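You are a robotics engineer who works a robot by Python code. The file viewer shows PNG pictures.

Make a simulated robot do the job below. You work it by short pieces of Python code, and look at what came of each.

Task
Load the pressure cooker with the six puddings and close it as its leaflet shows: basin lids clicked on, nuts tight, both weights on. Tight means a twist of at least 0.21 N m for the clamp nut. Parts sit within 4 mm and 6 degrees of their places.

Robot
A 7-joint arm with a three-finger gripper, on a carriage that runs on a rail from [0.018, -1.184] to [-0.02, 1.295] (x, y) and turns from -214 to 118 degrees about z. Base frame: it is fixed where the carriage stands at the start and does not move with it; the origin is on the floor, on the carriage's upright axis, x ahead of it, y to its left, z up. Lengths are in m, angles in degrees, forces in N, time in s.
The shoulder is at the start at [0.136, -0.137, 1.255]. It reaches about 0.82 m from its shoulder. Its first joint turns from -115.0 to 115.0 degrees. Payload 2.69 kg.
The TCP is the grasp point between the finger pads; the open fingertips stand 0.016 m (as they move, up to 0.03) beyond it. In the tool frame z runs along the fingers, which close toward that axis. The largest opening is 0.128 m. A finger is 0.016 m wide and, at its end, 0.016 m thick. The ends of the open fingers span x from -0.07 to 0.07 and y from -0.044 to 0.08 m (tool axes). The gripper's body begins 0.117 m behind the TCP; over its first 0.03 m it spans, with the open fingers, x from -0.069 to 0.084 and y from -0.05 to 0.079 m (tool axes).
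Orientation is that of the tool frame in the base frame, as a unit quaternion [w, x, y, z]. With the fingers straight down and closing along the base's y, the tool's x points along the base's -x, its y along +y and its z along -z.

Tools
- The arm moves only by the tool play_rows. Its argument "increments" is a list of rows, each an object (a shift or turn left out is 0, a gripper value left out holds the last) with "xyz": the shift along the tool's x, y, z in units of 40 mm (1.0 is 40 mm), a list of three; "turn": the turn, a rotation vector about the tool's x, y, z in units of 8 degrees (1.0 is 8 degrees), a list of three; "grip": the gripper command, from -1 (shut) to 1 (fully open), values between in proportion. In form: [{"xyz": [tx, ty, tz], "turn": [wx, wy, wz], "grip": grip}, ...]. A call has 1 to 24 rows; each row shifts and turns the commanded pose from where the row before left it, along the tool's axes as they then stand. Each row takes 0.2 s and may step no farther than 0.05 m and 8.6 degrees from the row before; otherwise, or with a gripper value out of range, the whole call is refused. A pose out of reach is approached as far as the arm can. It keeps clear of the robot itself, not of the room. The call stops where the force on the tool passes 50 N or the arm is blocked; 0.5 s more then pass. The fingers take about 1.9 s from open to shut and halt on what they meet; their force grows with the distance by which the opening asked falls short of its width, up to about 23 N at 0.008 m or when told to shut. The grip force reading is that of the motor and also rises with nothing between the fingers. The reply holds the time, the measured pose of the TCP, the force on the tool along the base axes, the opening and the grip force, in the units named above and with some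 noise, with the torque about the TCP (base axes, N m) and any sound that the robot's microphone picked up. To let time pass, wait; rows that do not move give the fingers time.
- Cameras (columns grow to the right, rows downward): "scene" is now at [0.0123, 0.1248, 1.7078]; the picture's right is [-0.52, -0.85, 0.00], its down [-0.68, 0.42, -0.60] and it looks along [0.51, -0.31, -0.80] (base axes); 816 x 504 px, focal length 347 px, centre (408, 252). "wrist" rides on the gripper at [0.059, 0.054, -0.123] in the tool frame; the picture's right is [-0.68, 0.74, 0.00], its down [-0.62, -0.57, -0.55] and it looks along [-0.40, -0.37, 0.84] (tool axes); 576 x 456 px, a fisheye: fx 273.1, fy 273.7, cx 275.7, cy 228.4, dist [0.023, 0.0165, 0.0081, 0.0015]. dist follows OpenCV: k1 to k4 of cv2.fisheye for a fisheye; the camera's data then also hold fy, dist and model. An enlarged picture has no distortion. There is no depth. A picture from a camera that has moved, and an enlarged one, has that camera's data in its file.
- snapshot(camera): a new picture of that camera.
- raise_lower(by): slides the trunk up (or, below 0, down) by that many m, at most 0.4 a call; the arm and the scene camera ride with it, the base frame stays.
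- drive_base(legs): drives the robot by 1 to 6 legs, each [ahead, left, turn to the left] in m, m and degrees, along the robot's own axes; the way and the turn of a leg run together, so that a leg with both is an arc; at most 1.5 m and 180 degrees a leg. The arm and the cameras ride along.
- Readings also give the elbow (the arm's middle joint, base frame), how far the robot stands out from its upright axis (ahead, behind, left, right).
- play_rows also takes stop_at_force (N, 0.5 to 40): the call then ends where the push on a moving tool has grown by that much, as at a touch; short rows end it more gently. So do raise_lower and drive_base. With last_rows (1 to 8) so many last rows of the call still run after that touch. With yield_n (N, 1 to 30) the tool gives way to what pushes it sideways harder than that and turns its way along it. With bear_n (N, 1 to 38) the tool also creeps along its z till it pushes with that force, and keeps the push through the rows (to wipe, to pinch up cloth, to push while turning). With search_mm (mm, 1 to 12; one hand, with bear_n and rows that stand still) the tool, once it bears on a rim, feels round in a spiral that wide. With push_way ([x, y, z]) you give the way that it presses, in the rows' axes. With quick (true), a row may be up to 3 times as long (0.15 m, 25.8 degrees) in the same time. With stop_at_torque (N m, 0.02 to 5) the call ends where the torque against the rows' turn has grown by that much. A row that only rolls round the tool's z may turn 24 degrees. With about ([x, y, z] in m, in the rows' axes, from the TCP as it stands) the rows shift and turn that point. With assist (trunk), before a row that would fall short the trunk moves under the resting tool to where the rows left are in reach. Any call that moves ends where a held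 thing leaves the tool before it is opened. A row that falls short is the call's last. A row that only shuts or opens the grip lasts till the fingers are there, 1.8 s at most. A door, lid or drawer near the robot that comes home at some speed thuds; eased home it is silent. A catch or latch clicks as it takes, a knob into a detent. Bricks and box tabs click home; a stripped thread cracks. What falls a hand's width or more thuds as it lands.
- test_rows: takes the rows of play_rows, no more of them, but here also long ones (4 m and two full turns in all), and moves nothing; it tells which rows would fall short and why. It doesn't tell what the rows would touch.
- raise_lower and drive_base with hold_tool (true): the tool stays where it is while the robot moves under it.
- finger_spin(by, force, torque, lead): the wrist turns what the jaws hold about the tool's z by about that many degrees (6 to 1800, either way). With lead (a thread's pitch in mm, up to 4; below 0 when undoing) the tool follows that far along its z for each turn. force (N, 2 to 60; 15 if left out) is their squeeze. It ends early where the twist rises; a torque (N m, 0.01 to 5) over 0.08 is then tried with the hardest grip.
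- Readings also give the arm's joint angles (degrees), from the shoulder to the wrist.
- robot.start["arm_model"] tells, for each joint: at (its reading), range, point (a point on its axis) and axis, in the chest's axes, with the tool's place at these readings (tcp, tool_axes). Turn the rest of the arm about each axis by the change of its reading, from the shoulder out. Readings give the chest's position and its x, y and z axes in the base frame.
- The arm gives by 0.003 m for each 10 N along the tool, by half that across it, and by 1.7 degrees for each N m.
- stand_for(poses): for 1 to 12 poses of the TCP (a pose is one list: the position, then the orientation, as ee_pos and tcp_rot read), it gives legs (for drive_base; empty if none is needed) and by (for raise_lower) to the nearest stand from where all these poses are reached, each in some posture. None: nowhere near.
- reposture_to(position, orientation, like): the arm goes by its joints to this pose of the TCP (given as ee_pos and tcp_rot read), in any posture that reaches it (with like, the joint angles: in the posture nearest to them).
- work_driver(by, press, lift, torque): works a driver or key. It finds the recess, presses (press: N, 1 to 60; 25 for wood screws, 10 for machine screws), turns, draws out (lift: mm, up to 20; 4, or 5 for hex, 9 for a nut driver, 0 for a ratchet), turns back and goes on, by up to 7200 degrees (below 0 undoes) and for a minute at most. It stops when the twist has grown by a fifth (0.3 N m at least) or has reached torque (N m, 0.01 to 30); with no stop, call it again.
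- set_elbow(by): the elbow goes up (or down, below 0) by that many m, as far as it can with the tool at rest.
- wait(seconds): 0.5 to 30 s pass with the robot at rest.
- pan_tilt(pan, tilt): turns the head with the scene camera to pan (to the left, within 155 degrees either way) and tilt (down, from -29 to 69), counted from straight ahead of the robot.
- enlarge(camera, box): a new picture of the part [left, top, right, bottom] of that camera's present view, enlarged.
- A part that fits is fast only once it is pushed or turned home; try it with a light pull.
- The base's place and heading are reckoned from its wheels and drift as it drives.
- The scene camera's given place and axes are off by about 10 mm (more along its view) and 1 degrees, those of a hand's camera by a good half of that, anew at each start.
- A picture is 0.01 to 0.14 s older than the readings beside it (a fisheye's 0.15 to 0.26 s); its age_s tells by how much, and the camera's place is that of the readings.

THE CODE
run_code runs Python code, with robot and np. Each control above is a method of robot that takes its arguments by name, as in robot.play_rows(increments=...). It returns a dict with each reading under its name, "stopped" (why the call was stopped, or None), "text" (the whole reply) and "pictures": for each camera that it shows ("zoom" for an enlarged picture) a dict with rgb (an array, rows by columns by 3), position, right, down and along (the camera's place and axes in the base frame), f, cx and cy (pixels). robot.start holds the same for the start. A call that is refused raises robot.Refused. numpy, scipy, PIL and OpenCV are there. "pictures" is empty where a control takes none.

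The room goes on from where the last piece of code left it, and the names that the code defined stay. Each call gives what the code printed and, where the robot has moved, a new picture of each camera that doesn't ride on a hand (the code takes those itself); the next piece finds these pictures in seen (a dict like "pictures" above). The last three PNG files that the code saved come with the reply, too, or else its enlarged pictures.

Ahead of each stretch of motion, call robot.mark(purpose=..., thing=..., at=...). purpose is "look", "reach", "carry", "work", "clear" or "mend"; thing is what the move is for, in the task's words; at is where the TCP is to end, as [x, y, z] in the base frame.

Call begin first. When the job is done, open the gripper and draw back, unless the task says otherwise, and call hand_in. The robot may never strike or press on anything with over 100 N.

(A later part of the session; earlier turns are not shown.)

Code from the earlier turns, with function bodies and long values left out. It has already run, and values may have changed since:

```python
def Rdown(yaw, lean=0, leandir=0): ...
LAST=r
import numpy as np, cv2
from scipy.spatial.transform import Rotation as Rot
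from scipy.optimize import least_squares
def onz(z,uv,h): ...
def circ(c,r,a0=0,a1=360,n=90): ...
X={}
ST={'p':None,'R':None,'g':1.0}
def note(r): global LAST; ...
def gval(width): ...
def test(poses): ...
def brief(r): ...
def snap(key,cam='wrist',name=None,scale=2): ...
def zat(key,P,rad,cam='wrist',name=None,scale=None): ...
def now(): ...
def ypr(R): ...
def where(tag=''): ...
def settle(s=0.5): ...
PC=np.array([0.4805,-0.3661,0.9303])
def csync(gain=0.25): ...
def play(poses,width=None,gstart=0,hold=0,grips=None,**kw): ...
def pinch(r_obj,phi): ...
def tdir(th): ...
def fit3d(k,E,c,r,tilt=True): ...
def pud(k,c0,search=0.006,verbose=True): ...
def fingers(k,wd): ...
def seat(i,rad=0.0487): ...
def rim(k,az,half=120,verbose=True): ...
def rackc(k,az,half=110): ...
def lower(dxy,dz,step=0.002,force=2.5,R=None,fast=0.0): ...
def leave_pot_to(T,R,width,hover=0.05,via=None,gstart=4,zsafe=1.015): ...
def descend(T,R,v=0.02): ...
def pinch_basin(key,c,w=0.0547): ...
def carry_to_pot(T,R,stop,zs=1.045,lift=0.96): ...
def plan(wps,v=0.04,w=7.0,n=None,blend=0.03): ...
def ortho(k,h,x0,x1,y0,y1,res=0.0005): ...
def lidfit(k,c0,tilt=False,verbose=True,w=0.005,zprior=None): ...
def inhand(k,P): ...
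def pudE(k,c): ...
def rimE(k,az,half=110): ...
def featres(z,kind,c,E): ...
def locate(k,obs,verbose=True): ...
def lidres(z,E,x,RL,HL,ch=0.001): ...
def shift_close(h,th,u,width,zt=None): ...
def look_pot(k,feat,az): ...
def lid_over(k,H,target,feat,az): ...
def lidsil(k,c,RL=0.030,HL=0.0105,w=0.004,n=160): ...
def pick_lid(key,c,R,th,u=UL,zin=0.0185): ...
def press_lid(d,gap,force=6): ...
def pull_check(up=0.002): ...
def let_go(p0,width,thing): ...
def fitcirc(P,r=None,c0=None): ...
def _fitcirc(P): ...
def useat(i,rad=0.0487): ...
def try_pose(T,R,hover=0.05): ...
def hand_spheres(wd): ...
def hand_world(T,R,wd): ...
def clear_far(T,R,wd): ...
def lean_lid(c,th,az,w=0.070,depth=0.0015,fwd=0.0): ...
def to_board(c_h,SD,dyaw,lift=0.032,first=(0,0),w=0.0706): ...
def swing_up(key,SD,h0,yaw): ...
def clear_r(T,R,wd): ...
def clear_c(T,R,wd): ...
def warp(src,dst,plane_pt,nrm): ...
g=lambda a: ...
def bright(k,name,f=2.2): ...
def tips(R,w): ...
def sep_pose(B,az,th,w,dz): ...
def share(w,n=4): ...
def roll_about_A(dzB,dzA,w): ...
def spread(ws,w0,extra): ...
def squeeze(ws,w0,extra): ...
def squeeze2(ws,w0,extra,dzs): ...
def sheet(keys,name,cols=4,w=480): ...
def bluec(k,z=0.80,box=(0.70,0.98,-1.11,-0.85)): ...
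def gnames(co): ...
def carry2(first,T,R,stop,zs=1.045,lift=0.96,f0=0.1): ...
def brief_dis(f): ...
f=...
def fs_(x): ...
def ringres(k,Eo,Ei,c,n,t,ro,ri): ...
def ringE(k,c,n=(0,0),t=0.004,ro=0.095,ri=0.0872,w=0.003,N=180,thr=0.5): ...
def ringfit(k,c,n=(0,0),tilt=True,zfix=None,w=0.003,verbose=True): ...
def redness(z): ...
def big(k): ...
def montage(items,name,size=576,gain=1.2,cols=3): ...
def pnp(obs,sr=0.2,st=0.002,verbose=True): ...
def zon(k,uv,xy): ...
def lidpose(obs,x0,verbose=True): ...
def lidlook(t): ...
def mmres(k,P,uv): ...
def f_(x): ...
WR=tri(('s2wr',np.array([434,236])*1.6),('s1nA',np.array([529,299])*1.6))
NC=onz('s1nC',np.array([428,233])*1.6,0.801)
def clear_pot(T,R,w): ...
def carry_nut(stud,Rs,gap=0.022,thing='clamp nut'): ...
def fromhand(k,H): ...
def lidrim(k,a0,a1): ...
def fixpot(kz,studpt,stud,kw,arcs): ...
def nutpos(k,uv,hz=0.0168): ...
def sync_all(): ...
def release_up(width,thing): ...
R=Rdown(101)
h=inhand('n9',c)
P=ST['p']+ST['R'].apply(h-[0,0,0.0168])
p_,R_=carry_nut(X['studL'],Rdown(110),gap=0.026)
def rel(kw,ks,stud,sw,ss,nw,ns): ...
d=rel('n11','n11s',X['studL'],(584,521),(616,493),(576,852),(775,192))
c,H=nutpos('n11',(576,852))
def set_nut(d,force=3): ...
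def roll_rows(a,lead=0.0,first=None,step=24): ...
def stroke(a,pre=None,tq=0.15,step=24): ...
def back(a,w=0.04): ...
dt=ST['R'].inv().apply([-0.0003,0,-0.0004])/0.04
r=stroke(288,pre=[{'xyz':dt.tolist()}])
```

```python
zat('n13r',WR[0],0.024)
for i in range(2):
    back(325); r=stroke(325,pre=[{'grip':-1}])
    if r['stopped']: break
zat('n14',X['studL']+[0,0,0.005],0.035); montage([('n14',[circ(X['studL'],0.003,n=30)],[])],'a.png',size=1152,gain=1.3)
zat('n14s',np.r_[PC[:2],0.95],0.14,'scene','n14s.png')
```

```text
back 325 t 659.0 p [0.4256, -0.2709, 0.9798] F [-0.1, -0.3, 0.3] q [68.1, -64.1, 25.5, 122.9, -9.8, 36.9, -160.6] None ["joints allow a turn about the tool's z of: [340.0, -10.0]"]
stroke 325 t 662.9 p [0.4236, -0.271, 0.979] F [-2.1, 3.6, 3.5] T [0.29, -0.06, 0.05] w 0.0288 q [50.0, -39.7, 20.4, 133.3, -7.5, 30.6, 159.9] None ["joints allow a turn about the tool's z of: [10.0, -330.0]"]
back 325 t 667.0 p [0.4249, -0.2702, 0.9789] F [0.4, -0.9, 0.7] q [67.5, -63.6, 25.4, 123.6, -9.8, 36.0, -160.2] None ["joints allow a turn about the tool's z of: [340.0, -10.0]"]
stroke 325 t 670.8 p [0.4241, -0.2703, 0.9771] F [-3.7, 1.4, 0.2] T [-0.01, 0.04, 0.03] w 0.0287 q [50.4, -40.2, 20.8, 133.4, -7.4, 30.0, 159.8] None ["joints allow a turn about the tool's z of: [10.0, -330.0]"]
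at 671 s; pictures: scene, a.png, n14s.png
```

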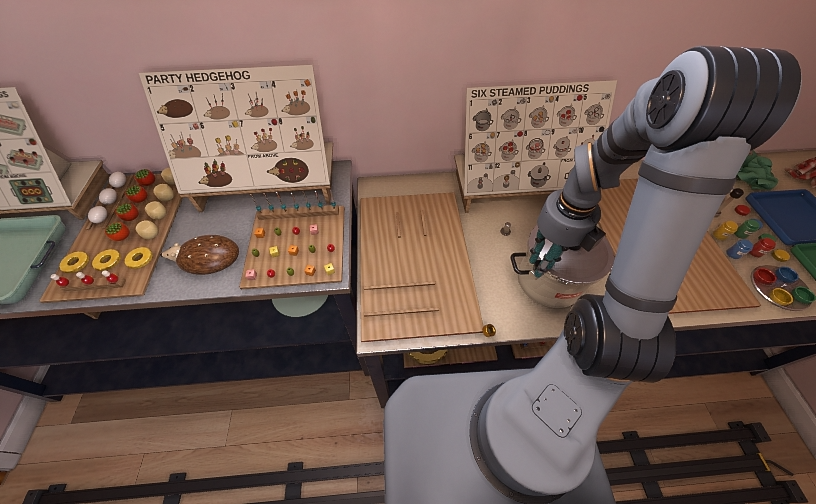

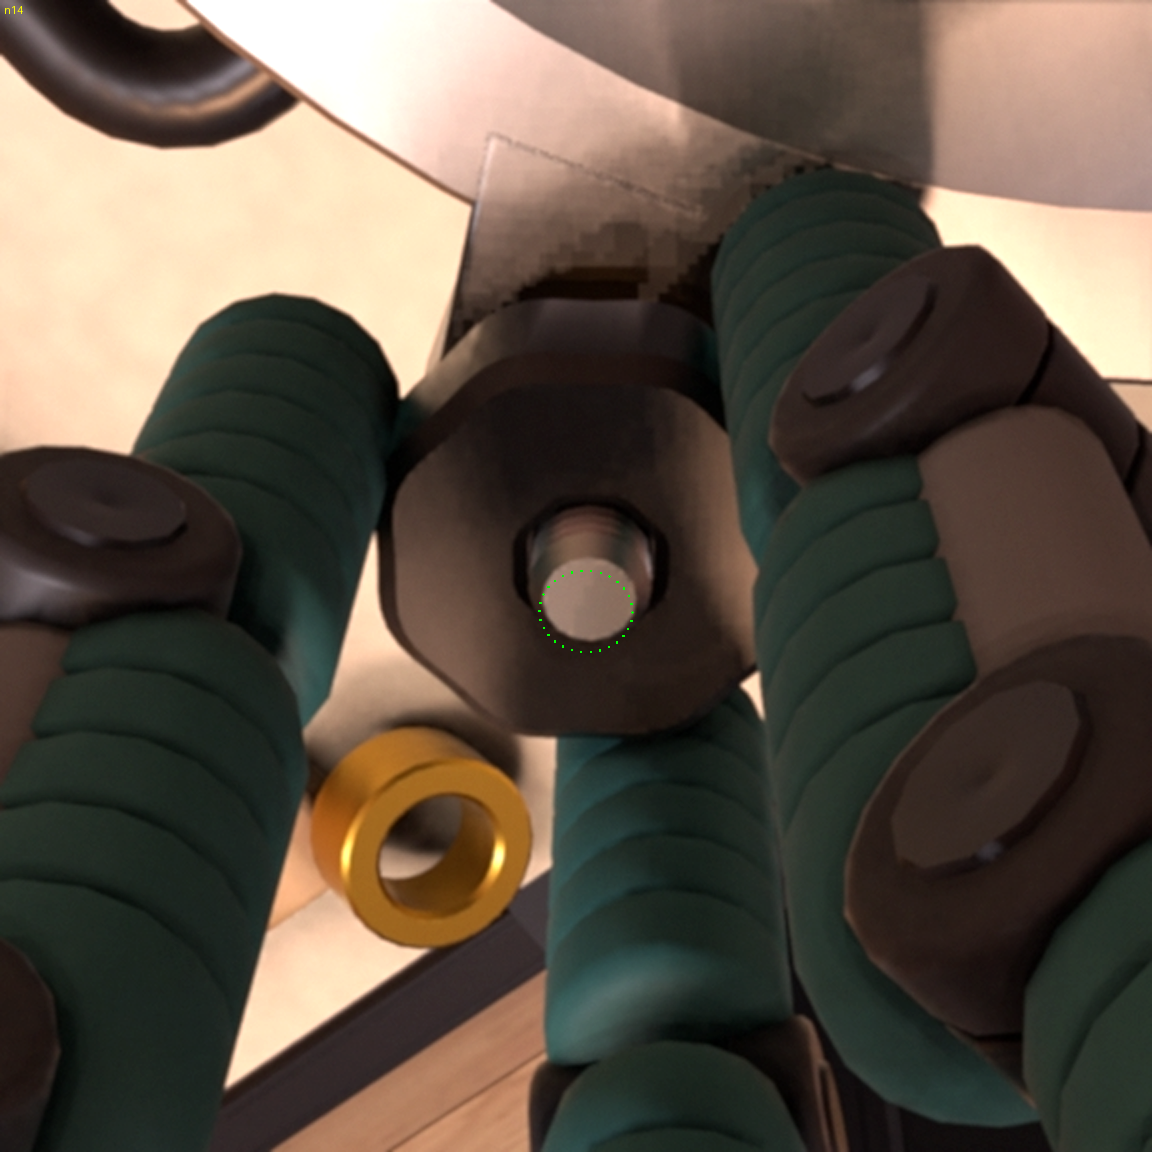

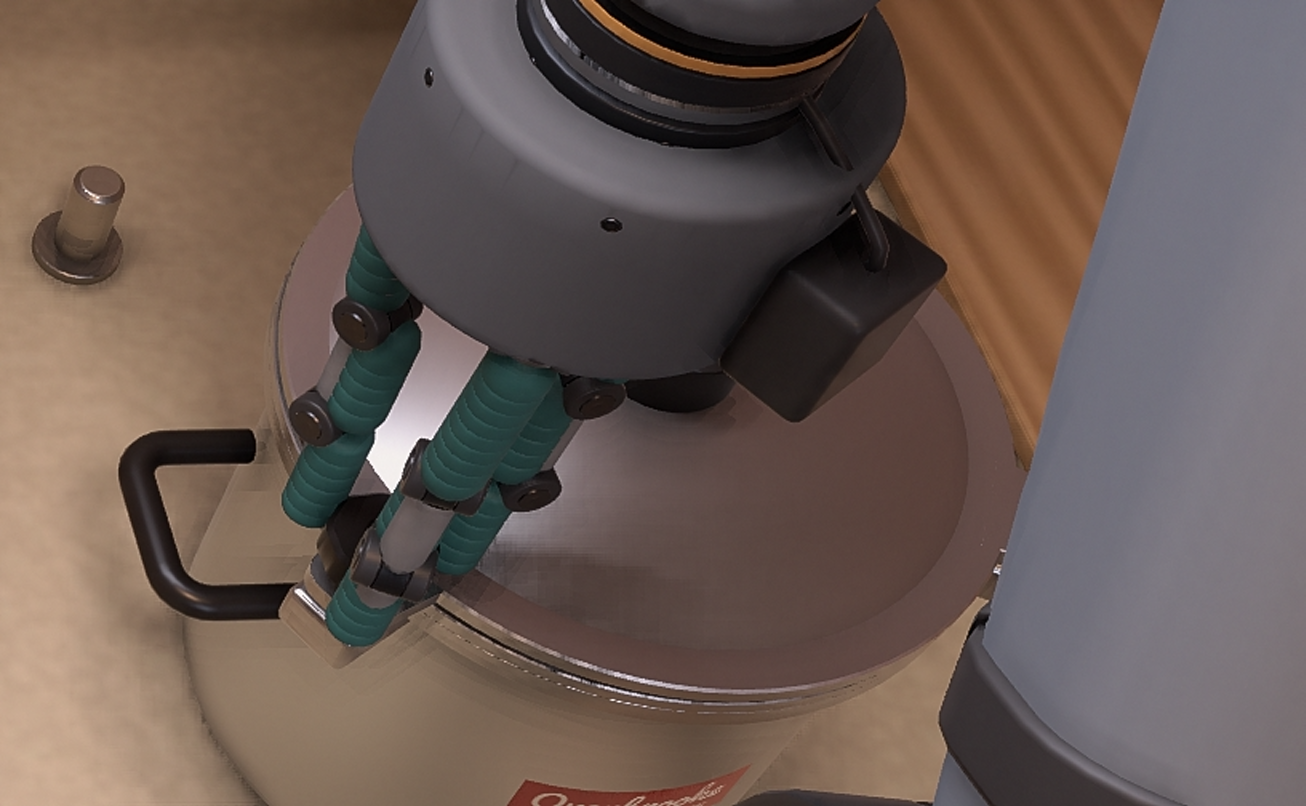

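```python
S=hand_spheres(0.06); print(len(S)); print(S[S[:,2]<-0.10].round(3)[:40])
NCc=np.r_[NC[:2],0.7995]; away=np.array([np.cos(np.radians(210)),np.sin(np.radians(210)),0])
for off,w in ((0.008,0.054),(0.012,0.062),(0.016,0.07)):
    for yaw in (45,60,75):
        print(off,yaw,np.min([clear_pot(NCc+away*off+[0,0,0.0168+dz],Rdown(yaw),w) for dz in np.arange(0,0.2,0.01)],0))
for lean in (5,8,10):
    for yaw in (0,30,60,90,120):
        R_=Rdown(yaw,lean,30); print('lean',lean,yaw,np.min([clear_pot(NCc+R_.apply([0,0,-0.0168-dz]),R_,0.042) for dz in np.arange(0,0.2,0.01)],0))
```

```text
118
[[ 0.     0.042 -0.11   0.01 ]
 [ 0.     0.042 -0.12   0.01 ]
 [ 0.037 -0.021 -0.11   0.01 ]
 [ 0.036 -0.021 -0.12   0.01 ]
 [-0.037 -0.021 -0.11   0.01 ]
 [-0.036 -0.021 -0.12   0.01 ]
 [ 0.046  0.    -0.13   0.014]
 [ 0.04   0.023 -0.13   0.014]
 [ 0.023  0.04  -0.13   0.014]
 [ 0.     0.046 -0.13   0.014]
 [-0.023  0.04  -0.13   0.014]
 [-0.04   0.023 -0.13   0.014]
 [-0.046  0.    -0.13   0.014]
 [-0.04  -0.023 -0.13   0.014]
 [-0.023 -0.04  -0.13   0.014]
 [-0.    -0.046 -0.13   0.014]
 [ 0.023 -0.04  -0.13   0.014]
 [ 0.04  -0.023 -0.13   0.014]
 [ 0.046  0.    -0.16   0.014]
 [ 0.04   0.023 -0.16   0.014]
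 [ 0.023  0.04  -0.16   0.014]
 [ 0.     0.046 -0.16   0.014]
 [-0.023  0.04  -0.16   0.014]
 [-0.04   0.023 -0.16   0.014]
 [-0.046  0.    -0.16   0.014]
 [-0.04  -0.023 -0.16   0.014]
 [-0.023 -0.04  -0.16   0.014]
 [-0.    -0.046 -0.16   0.014]
 [ 0.023 -0.04  -0.16   0.014]
 [ 0.04  -0.023 -0.16   0.014]
 [ 0.046  0.    -0.19   0.014]
 [ 0.04   0.023 -0.19   0.014]
 [ 0.023  0.04  -0.19   0.014]
 [ 0.     0.046 -0.19   0.014]
 [-0.023  0.04  -0.19   0.014]
 [-0.04   0.023 -0.19   0.014]
 [-0.046  0.    -0.19   0.014]
 [-0.04  -0.023 -0.19   0.014]
 [-0.023 -0.04  -0.19   0.014]
 [-0.    -0.046 -0.19   0.014]]
0.008 45 [  3.5   9.1  53.5 288. ]
0.008 60 [  1.4  11.1  53.4 291. ]
0.008 75 [  3.5   9.1  53.5 295.7]
0.012 45 [  7.5  12.2  55.6 287.7]
0.012 60 [  5.4  13.5  55.9 291.1]
0.012 75 [  7.5  12.2  55.6 296.4]
0.016 45 [ 10.1  15.5  57.8 287.6]
0.016 60 [  9.2  16.1  58.5 291.3]
0.016 75 [ 10.1  15.5  57.8 297.1]
lean 5 0 [  7.   14.1  57.  289.5]
lean 5 30 [  7.   14.1  57.  286.5]
lean 5 60 [  7.   14.1  57.  290. ]
lean 5 90 [  7.   14.1  57.  298.1]
lean 5 120 [  7.   14.1  57.  289.5]
lean 8 0 [ 15.   19.5  60.3 289.6]
lean 8 30 [ 15.   19.5  61.8 286.8]
lean 8 60 [ 13.1  19.5  62.3 290.4]
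lean 8 90 [ 15.   19.5  62.3 297.8]
lean 8 120 [ 15.   19.5  60.3 289.6]
lean 10 0 [ 20.4  22.3  61.  289.6]
lean 10 30 [ 16.4  22.1  62.4 287.1]
lean 10 60 [ 14.3  23.4  65.9 290.7]
lean 10 90 [ 16.4  23.4  65.7 297.7]
lean 10 120 [ 20.4  22.3  61.  289.6]
at 671 s; pictures: none, as the robot has not moved
```

```python
print('table edge',onz('s1nC',np.array([424,478])*1.6,0.78))
robot.mark(purpose='clear',thing='clamp nut',at=[0.423,-0.269,1.03])
release_up(0.042,'clamp nut')
R=Rdown(60); TN=NCc+away*0.014+[0,0.001,0.0168]
def rollpath(wps,yaw0,yaw1,v=0.035,k0=0,k1=None,nmin=0):
    """upright path with a long roll spread over it"""
    sv=dict(ST); q=[a for a,_ in plan([(np.array(w),None) for w in wps],v=v,blend=0.035)]
    n=max(len(q),int(np.ceil(abs(yaw1-yaw0)/22))+k0,nmin)
    if n>len(q): q=[a for a,_ in plan([(np.array(w),None) for w in wps],n=n,blend=0.035)]
    k1=len(q) if k1 is None else k1; Rb=ST['R']
    return [(a,Rb*Rot.from_rotvec([0,0,-np.radians(yaw1-yaw0)*np.clip((i+1-k0)/(k1-k0),0,1)])) for i,a in enumerate(q)]
y0=ypr(ST['R'])[0]; y0=(y0+180+180)%360-360; print(y0,ypr(ST['R']))
p0=ST['p'].copy()
p=rollpath([np.r_[p0[:2],1.03],[0.355,-0.36,1.03],np.r_[TN[:2]+away[:2]*0.012,1.0]],y0,60,k0=1)
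print(len(p),test(p),np.min([clear_pot(q,R_,0.066) for q,R_ in p[2:]],0))
robot.mark(purpose='reach',thing='clamp nut',at=TN.tolist())
r=play(p,width=0.066,gstart=3)
csync(0.8); p=plan([(TN+away*0.008+[0,0,0.1],R),(TN+away*0.003+[0,0,0.03],R)],v=0.03); print(test(p),np.min([clear_pot(q,R_,0.066) for q,R_ in p],0))
r=play(p); settle(); where()
zat('n15',NCc,0.04); montage([('n15',[circ(NCc,0.0053,n=30),circ(NCc-[0,0,0.0015],0.015,n=60)],[])],'a.png',size=1152,gain=1.5)
zat('n15s',np.array([0.40,-0.41,0.93]),0.12,'scene','n15s.png')
```

```text
table edge [ 0.316  -0.4401  0.78  ]
t 671.5 p [ 0.4241 -0.2721  0.9775] err [ 0.6 -3.5 -3.9] [ 0.08 -0.28 72.26] F [-0.4, 0.4, 0.1] T [0.02, -0.01, -0.04] w 0.0417 gf 0.0 q [50, -40, 21, 133, -7, 30, 160] chest z 1.1945 ['mean force: [-1.02, 0.22, -0.41]', "joints allow a turn about the tool's z of: [10.0, -330.0]"]
-178.16 [-178.16    0.      0.15]
12 every row is in reach [ 37.8  31.4  78.7 332.5]
Traceback (most recent call last):
  File "code224", line 17, in <module>
    r=play(p,width=0.066,gstart=3)
  File "code31", line 16, in play
    r=note(robot.play_rows(increments=rows_from(poses[i:i+m],grips[i:i+m]),**kw))
           ~~~~~~~~~~~~~~~^^^^^^^^^^^^^^^^^^^^^^^^^^^^^^^^^^^^^^^^^^^^^^^^^^^^^^
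Refused: row 2 steps farther than a row can; nothing moved
at 672 s; pictures: scene
```

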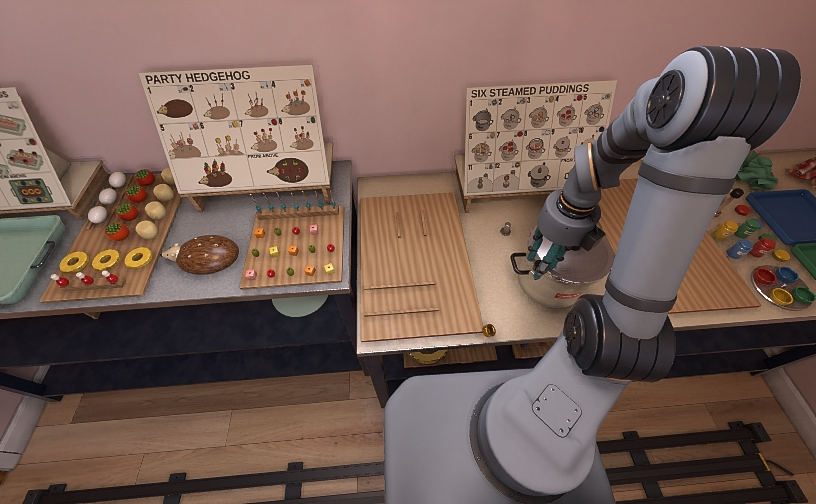

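```python
print([np.round(q,3).tolist() for q,_ in p])
r=play(p,width=0.066,gstart=3,quick=True)
csync(0.8); p=plan([(TN+away*0.008+[0,0,0.1],R),(TN+away*0.003+[0,0,0.03],R)],v=0.03); print(test(p),np.min([clear_pot(q,R_,0.066) for q,R_ in p],0))
r=play(p); settle(); where()
zat('n15',NCc,0.04); montage([('n15',[circ(NCc,0.0053,n=30),circ(NCc-[0,0,0.0015],0.015,n=60)],[])],'a.png',size=1152,gain=1.5)
zat('n15s',np.array([0.40,-0.41,0.93]),0.12,'scene','n15s.png')
```

```text
[[0.424, -0.269, 0.99], [0.424, -0.269, 1.015], [0.414, -0.282, 1.03], [0.399, -0.302, 1.03], [0.384, -0.322, 1.03], [0.369, -0.341, 1.03], [0.356, -0.362, 1.029], [0.347, -0.384, 1.022], [0.34, -0.406, 1.015], [0.333, -0.429, 1.008], [0.328, -0.447, 1.002], [0.325, -0.455, 1.0]]
t 674.4 p [ 0.3265 -0.4551  1.0011] err [ 1.2 -0.3  1.1] [-0.11  0.16  0.52] F [0.9, -0.6, 0.3] T [0.0, 0.01, 0.03] w 0.0657 gf 0.1 q [89, -53, 26, 115, -12, 46, -109] chest z 1.1946 ["joints allow a turn about the tool's z of: [290.0, -60.0]"]
every row is in reach [ 11.7  18.4  74.  305.5]
t 676.3 p [ 0.3352 -0.4515  0.8455] err [ 2.1 -1.2 -0.8] [-0.35 -0.07  0.26] F [-0.1, -0.1, 0.7] T [-0.01, 0.0, 0.01] w 0.0657 gf 0.0 q [91, -57, 53, 114, -5, 16, -97] chest z 1.1967 ["joints allow a turn about the tool's z of: [270.0, -70.0]"]
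 cam pose [ 0.3345 -0.4501  0.8448] yaw,lean x,y [60.05  0.   -0.3 ] err mm [ 1.4  0.2 -1.5] [-0.3  -0.    0.05]
at 677 s; pictures: scene, a.png, n15s.png
```

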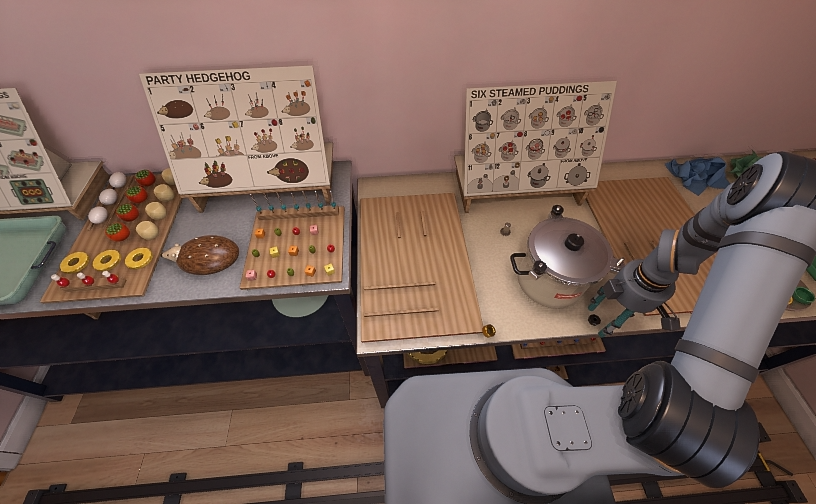

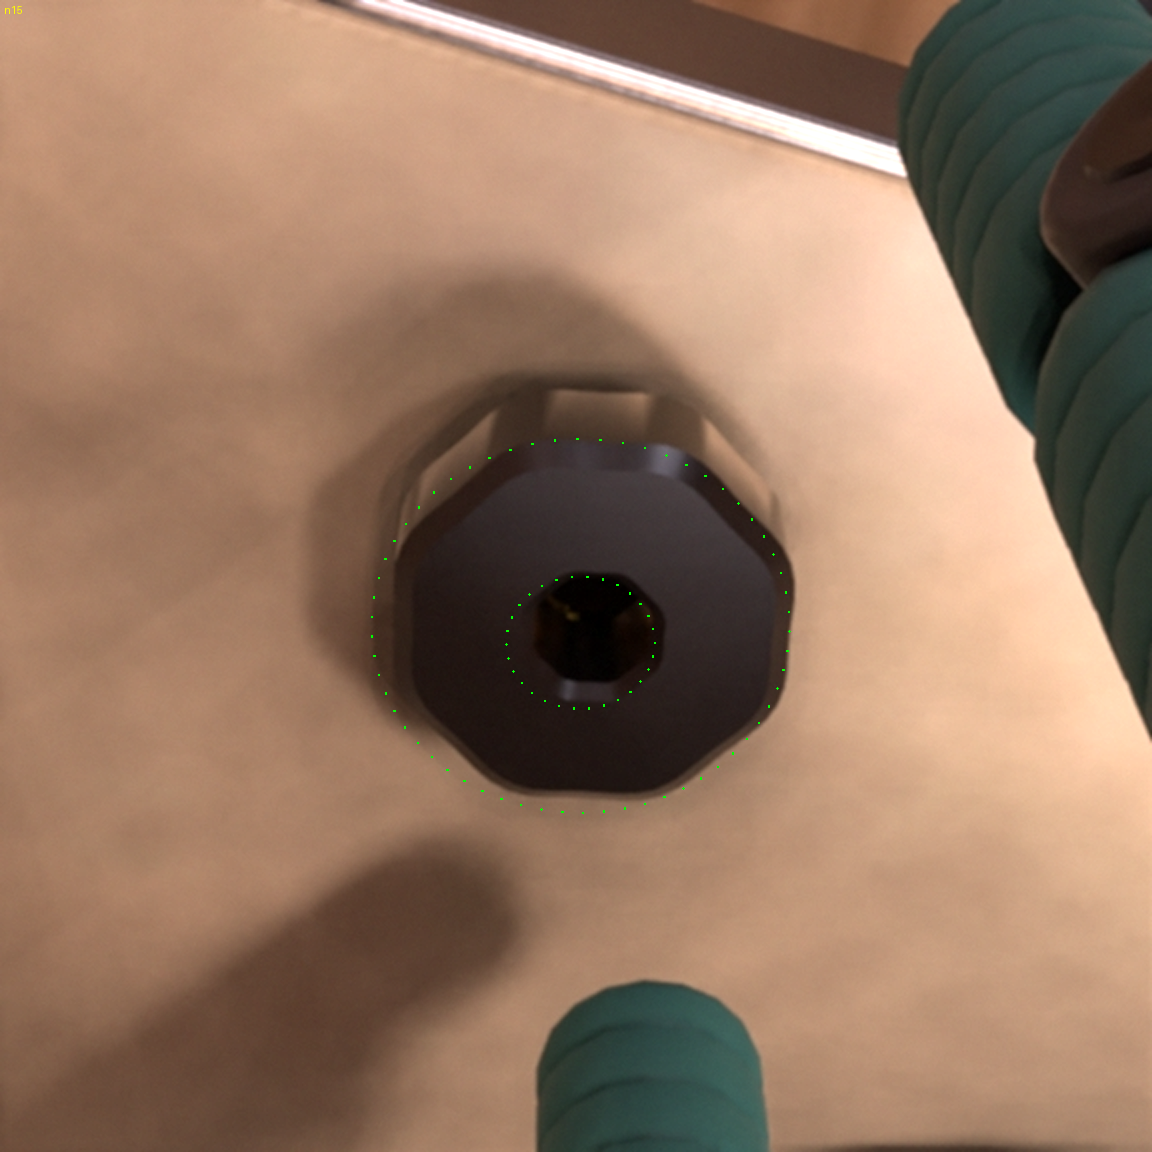

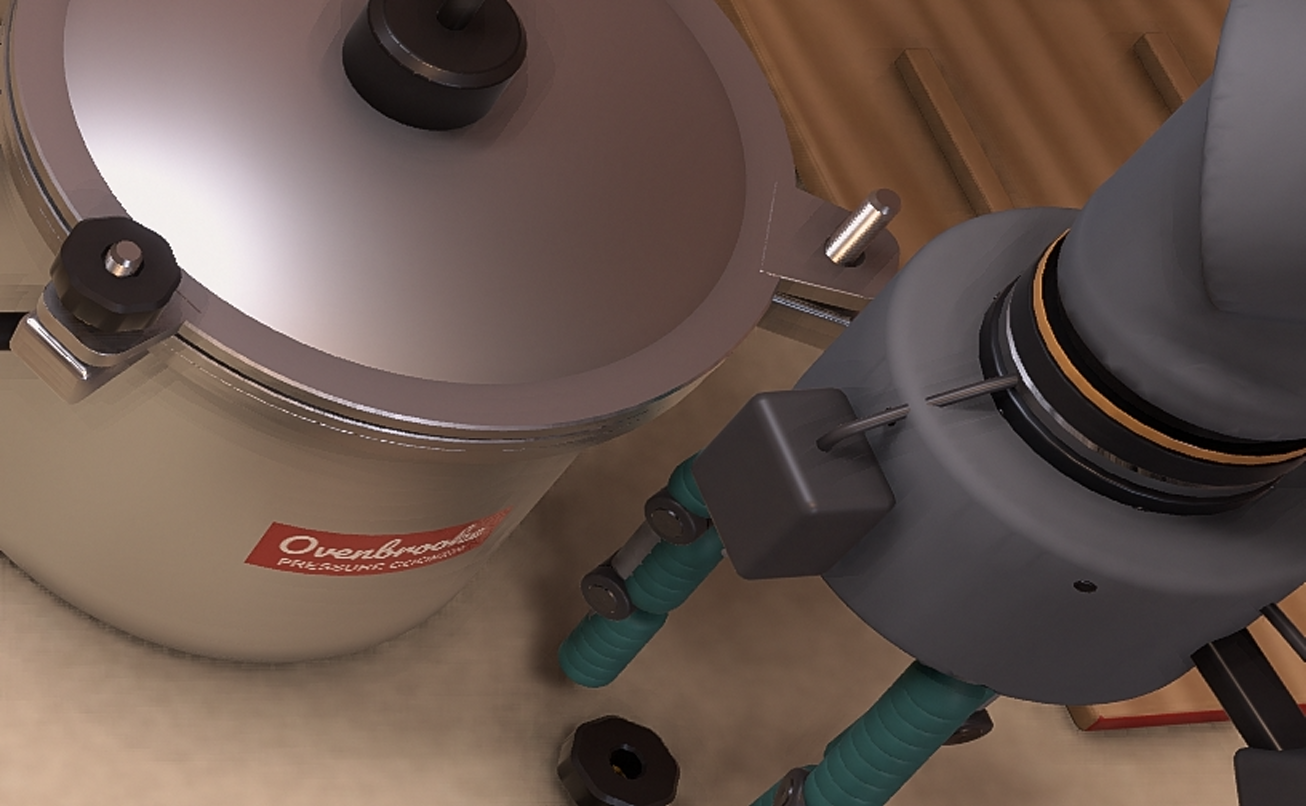

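```python
c=onz('n15',(593,636),0.799); h=inhand('n15',c); print(c,h,h@tdir(-150),h@tdir(-60))
csync(0.7); P=ST['p']+ST['R'].apply(h-tdir(-150)*0.013-[0,0,0.0168]); print(P,clear_pot(P,R,0.066))
r=play(plan([(P,R)],v=0.008),stop_at_force=4); settle(); where()
assert not r['stopped']
ST['g']=-1; r=play([(ST['p'],R)]*6,grips=[-1]+[None]*5); r=settle(); brief(r)
zat('n16',P-[0,0.001,0.0168],0.03); montage([('n16',[],[])],'b.png',size=1152,gain=1.5)
```

```text
[ 0.3472 -0.442   0.799 ] [-0.0145 -0.0064  0.0457] 0.015750865755977846 -0.0017356101126466295
[ 0.3361 -0.4473  0.8158] [  5.8  15.3  57.4 290.7]
t 678.4 p [ 0.337  -0.4492  0.8162] err [ 0.9 -1.9  0.4] [ 0.04  0.16 -0.16] F [0.8, 0.3, 0.3] T [-0.02, 0.02, 0.01] w 0.0657 gf 0.0 q [91, -57, 58, 112, -3, 12, -97] chest z 1.1967 ["joints allow a turn about the tool's z of: [360.0, -70.0]"]
 cam pose [ 0.3354 -0.4478  0.8183] yaw,lean x,y [59.79  0.04 -0.03] err mm [-0.6 -0.4  2.5] [-0.03 -0.04 -0.21]
t 680.9 p [ 0.3368 -0.449   0.8163] err [ 0.7 -1.7  0.5] [ 0.    0.   -0.16] F [-0.7, -0.7, 0.1] T [-0.02, 0.02, 0.01] w 0.0289 gf 22.7 q [91, -57, 58, 112, -3, 12, -97] chest z 1.1967 ['mean force: [-0.14, 0.02, 0.02]', "joints allow a turn about the tool's z of: [360.0, -70.0]"]
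t 681.4 p [ 0.3368 -0.4491  0.8163] err [ 0.7 -1.8  0.5] [ 0.    0.   -0.16] F [-0.1, -0.1, 0.7] T [0.01, -0.02, 0.02] w 0.0289 gf 23.0 q [91, -57, 58, 112, -3, 12, -97] chest z 1.1967 ['mean force: [0.06, 0.19, -0.03]']
at 681 s; pictures: scene, b.png
```

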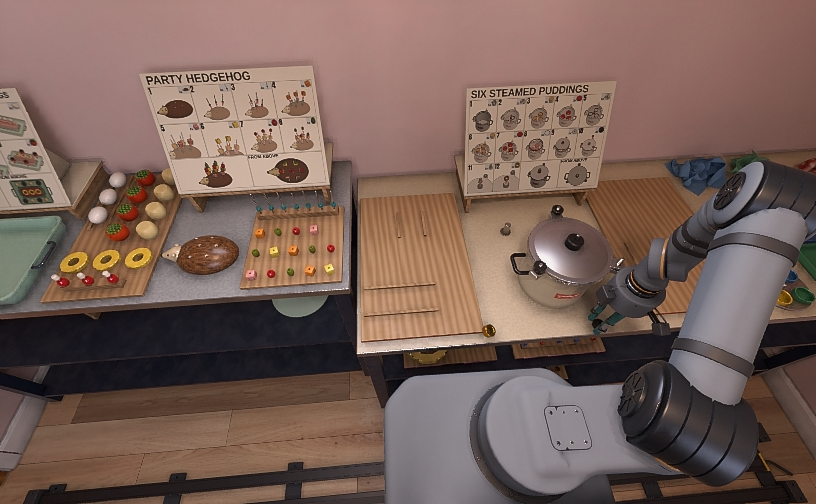

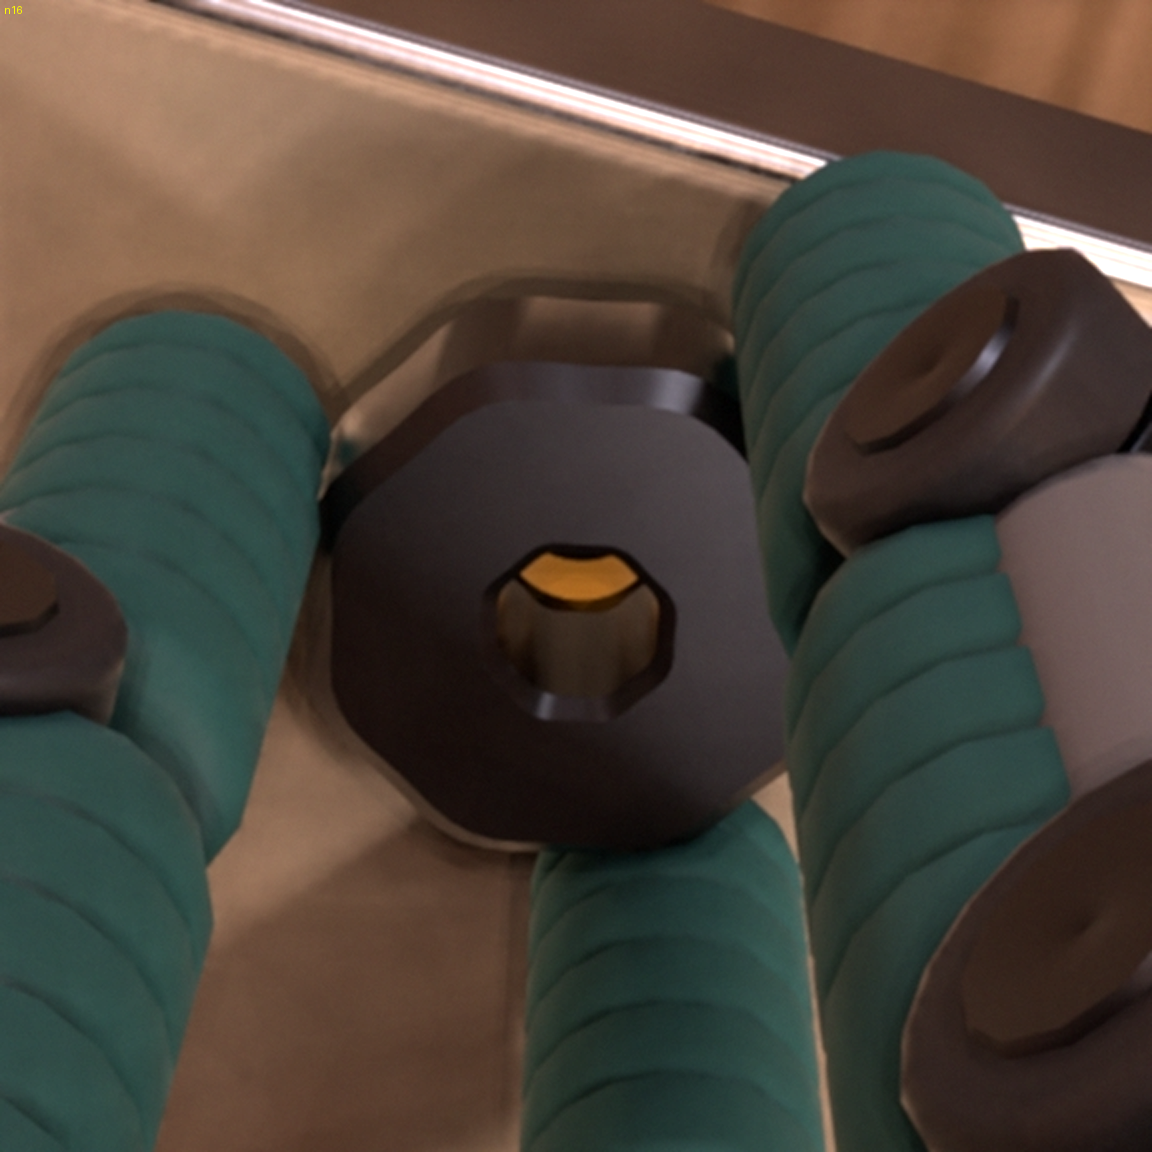

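```python
p_,R_=carry_nut(X['studR'],Rdown(95),gap=0.026)
zat('n17',X['studR']+[0,0,0.02],0.035); montage([('n17',[circ(X['studR'],0.003,n=30),circ(p_-[0,0.001,0.0168],0.0053,n=30)],[])],'a.png',size=1152,gain=1.3)
zat('n17s',X['studR']+[0,0,0.02],0.04,'scene'); bright('n17s','b.png',1.4)
```

```text
10 every row is in reach [ 16.7  15.8  69.3 314.1]
t 683.7 p [ 0.4271 -0.4646  1.0279] err [ 1.2 -0.7 -1.8] [-0.25  0.07 -0.06] F [0.5, -0.1, -0.2] T [0.01, -0.01, 0.02] w 0.0289 gf 22.9 q [78, -46, 32, 93, -17, 63, -144] chest z 1.1933 ["joints allow a turn about the tool's z of: [320.0, -20.0]"]
 cam pose [ 0.4277 -0.4632  1.0294] yaw,lean x,y [-265.23   -0.07   -0.18] err mm [ 1.8  0.7 -0.3] [-0.18  0.07 -0.23]
at 684 s; pictures: scene, a.png, b.png
```

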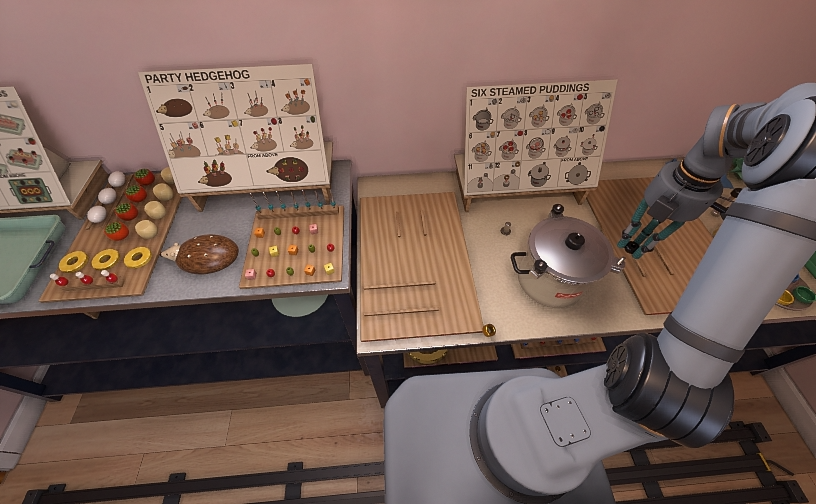

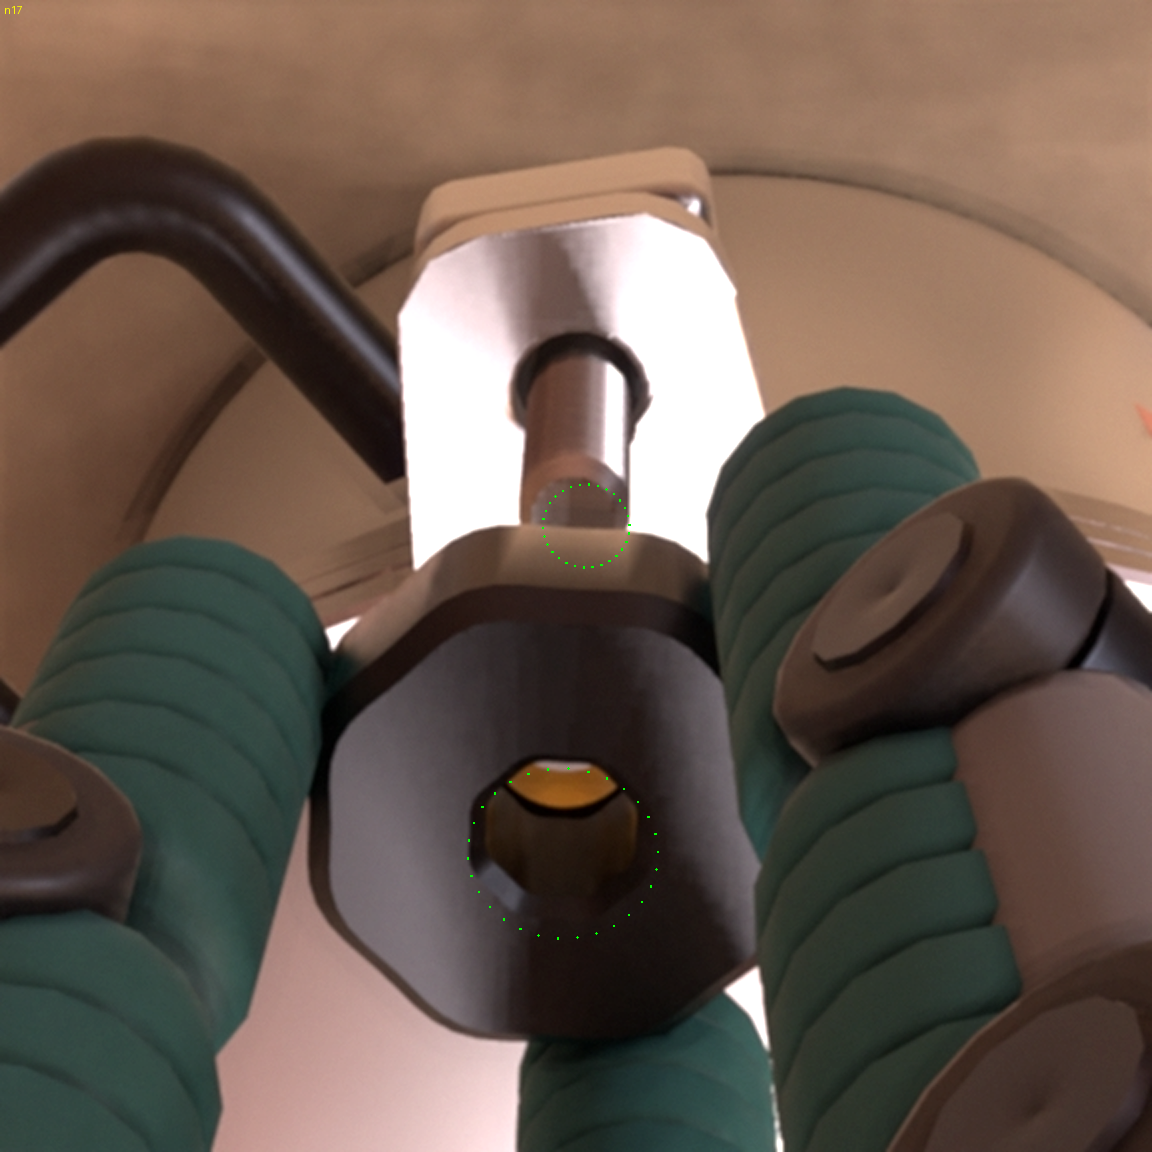

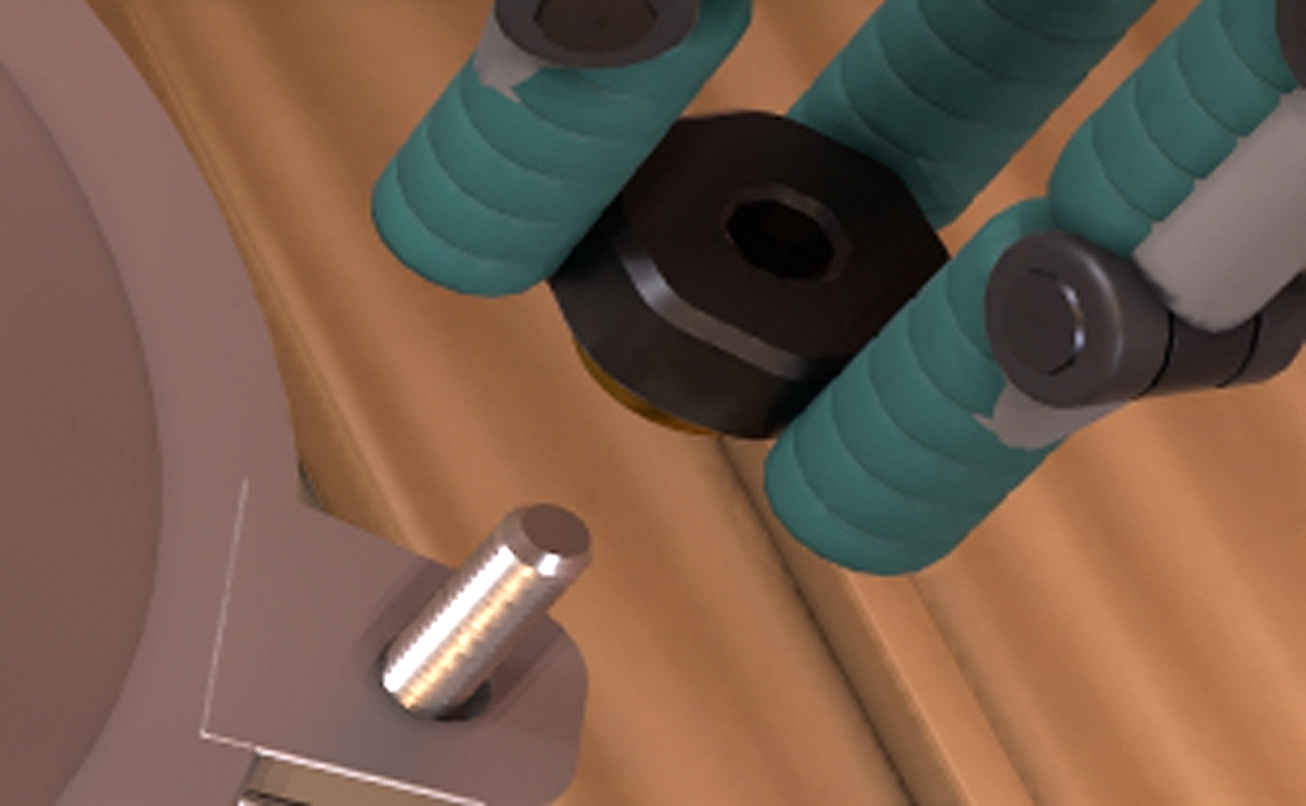

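```python
d=rel('n17','n17s',X['studR'],(575,518),(555,530),(561,839),(787,233))
c,H=nutpos('n17',(561,839)); print('wrist only',(onz('n17',(575,518),0.9667)-c)*1000,H)
z0=now()[0][2]; set_nut(d); went=z0-now()[0][2]
zat('n18',X['studR']+[0,0,0.005],0.035); montage([('n18',[circ(X['studR'],0.003,n=30)],[])],'b.png',size=800,gain=1.3)
assert abs(went-(-d[2]+0.0014))<0.003
robot.mark(purpose='work',thing='clamp nut',at=(ST['p']-[0,0,0.0045]).tolist())
f=np.array(LAST['mean force']); dt=ST['R'].inv().apply(np.r_[f[:2]*0.00012,-0.0004])/0.04
r=stroke(305,pre=[{'xyz':dt.tolist()}])
for i in range(2):
    if r['stopped']: break
    back(325); r=stroke(325,pre=[{'grip':-1}])
zat('n19',X['studR']+[0,0,0.005],0.035); montage([('n19',[circ(X['studR'],0.003,n=30)],[])],'a.png',size=1152,gain=1.3)
zat('n19s',np.r_[PC[:2],0.95],0.14,'scene','n19s.png')
```

```text
nut - stud [ 1.44  1.61 44.48] res [ 0.04 -0.06 -0.02 -0.06]
wrist only [ -0.9997  -1.0324 -45.9454] [0.0006 0.0005 0.0168]
t 687.2 p [ 0.4265 -0.4653  0.9954] err [ 0.3 -0.5 15.4] [ 0.13 -0.09  0.  ] F [0.3, 2.5, -0.4] T [0.07, 0.01, 0.01] w 0.0289 gf 23.3 q [79, -47, 36, 96, -15, 56, -142] chest z 1.1933 ["joints allow a turn about the tool's z of: [320.0, -30.0]", "stopped in row 12: the force on the tool changed by as much as was asked; the commanded pose now lies on the row's line, as far along as the tool got"]
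STOPPED stopped in row 12: the force on the tool changed by as much as was asked; the commanded pose now lies on the row's line, as far along as the tool got
t 687.7 p [ 0.4265 -0.4654  0.9954] err [ 1.7 -0.   0.7] [ 0.03 -0.12  0.04] F [1.5, 1.3, 0.4] T [0.08, -0.07, 0.0] w 0.0289 gf 22.6 q [79, -47, 36, 96, -15, 56, -142] chest z 1.1933 ['mean force: [0.57, 1.59, -0.03]']
 cam pose [ 0.4249 -0.4654  0.9947] yaw,lean x,y [-265.09    0.21   -0.  ] err mm [ 0.1 -0.   0. ] [ 0.03 -0.17  0.01]
went down 0.03476363271351279 of 0.045883759256243765
Traceback (most recent call last):
  File "code228", line 5, in <module>
    assert abs(went-(-d[2]+0.0014))<0.003
           ^^^^^^^^^^^^^^^^^^^^^^^^^^^^^^
AssertionError
at 688 s; pictures: scene, b.png
```

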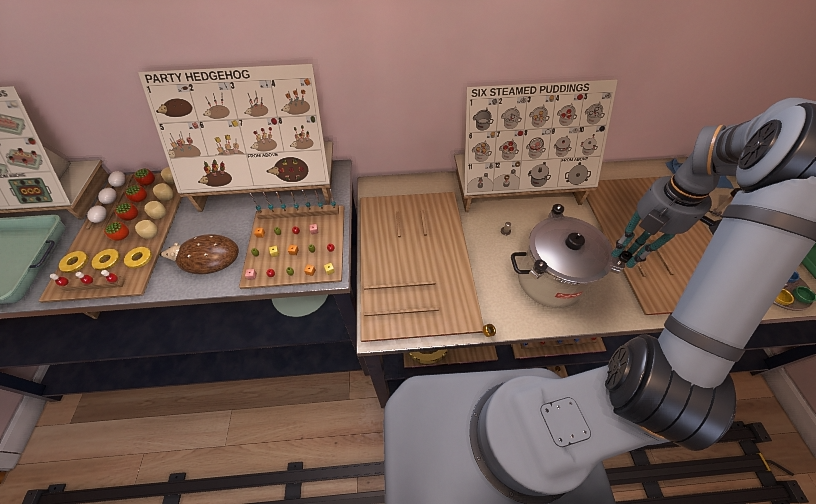

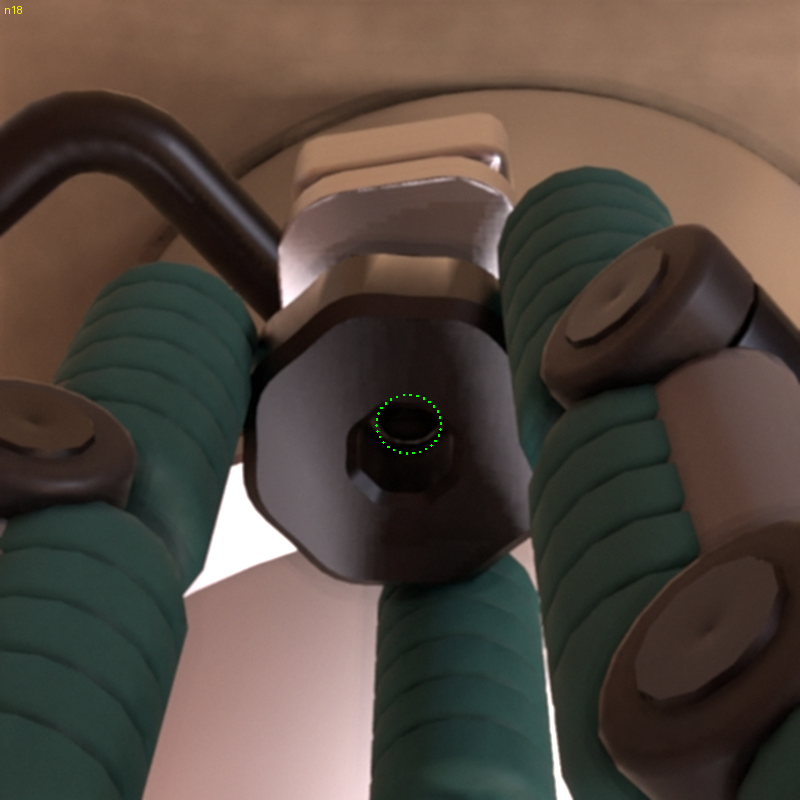

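```python
p0=ST['p'].copy(); R=ST['R']; dd=np.array([0.0001,0.0003,0])
r=play([(p0+dd-[0,0,z],R) for z in (0.002,0.005,0.008,0.0105,0.0125,0.0145,0.016)],stop_at_force=5); r=settle(); brief(r); p_,R_=where()
zat('n18',X['studR']+[0,0,0.005],0.035); montage([('n18',[circ(X['studR'],0.003,n=30)],[])],'b.png',size=800,gain=1.3)
assert p_[2]<0.9845
robot.mark(purpose='work',thing='clamp nut',at=(ST['p']-[0,0,0.0045]).tolist())
f=np.array(LAST['mean force']); dt=ST['R'].inv().apply(np.r_[f[:2]*0.00012,-0.0004])/0.04
r=stroke(305,pre=[{'xyz':dt.tolist()}])
for i in range(2):
    if r['stopped']: break
    back(325); r=stroke(325,pre=[{'grip':-1}])
zat('n19',X['studR']+[0,0,0.005],0.035); montage([('n19',[circ(X['studR'],0.003,n=30)],[])],'a.png',size=1152,gain=1.3)
zat('n19s',np.r_[PC[:2],0.95],0.14,'scene','n19s.png')
```

```text
t 689.4 p [ 0.4266 -0.4658  0.9834] err [ 1.7 -0.7  4.7] [ 0.11 -0.04  0.04] F [0.4, 0.4, 0.1] T [0.05, 0.06, 0.05] w 0.0289 gf 23.0 q [79, -47, 38, 96, -14, 54, -141] chest z 1.1933 ["joints allow a turn about the tool's z of: [320.0, -30.0]", "stopped in row 6: the force on the tool changed by as much as was asked; the commanded pose now lies on the row's line, as far along as the tool got"]
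STOPPED stopped in row 6: the force on the tool changed by as much as was asked; the commanded pose now lies on the row's line, as far along as the tool got
t 689.9 p [ 0.4266 -0.4658  0.9834] err [ 1.2 -0.5 -1.3] [ 0.12 -0.07  0.06] F [0.2, -0.5, -0.1] T [0.05, 0.03, 0.0] w 0.0289 gf 22.5 q [79, -47, 38, 96, -14, 54, -141] chest z 1.1933 ['mean force: [0.13, -0.33, 0.05]']
 cam pose [ 0.4254 -0.4653  0.9847] yaw,lean x,y [-265.14   -0.03   -0.04] err mm [ 0. -0. -0.] [-0.01  0.03 -0.02]
Traceback (most recent call last):
  File "code229", line 4, in <module>
    assert p_[2]<0.9845
           ^^^^^^^^^^^^
AssertionError
at 690 s; pictures: scene, b.png
```

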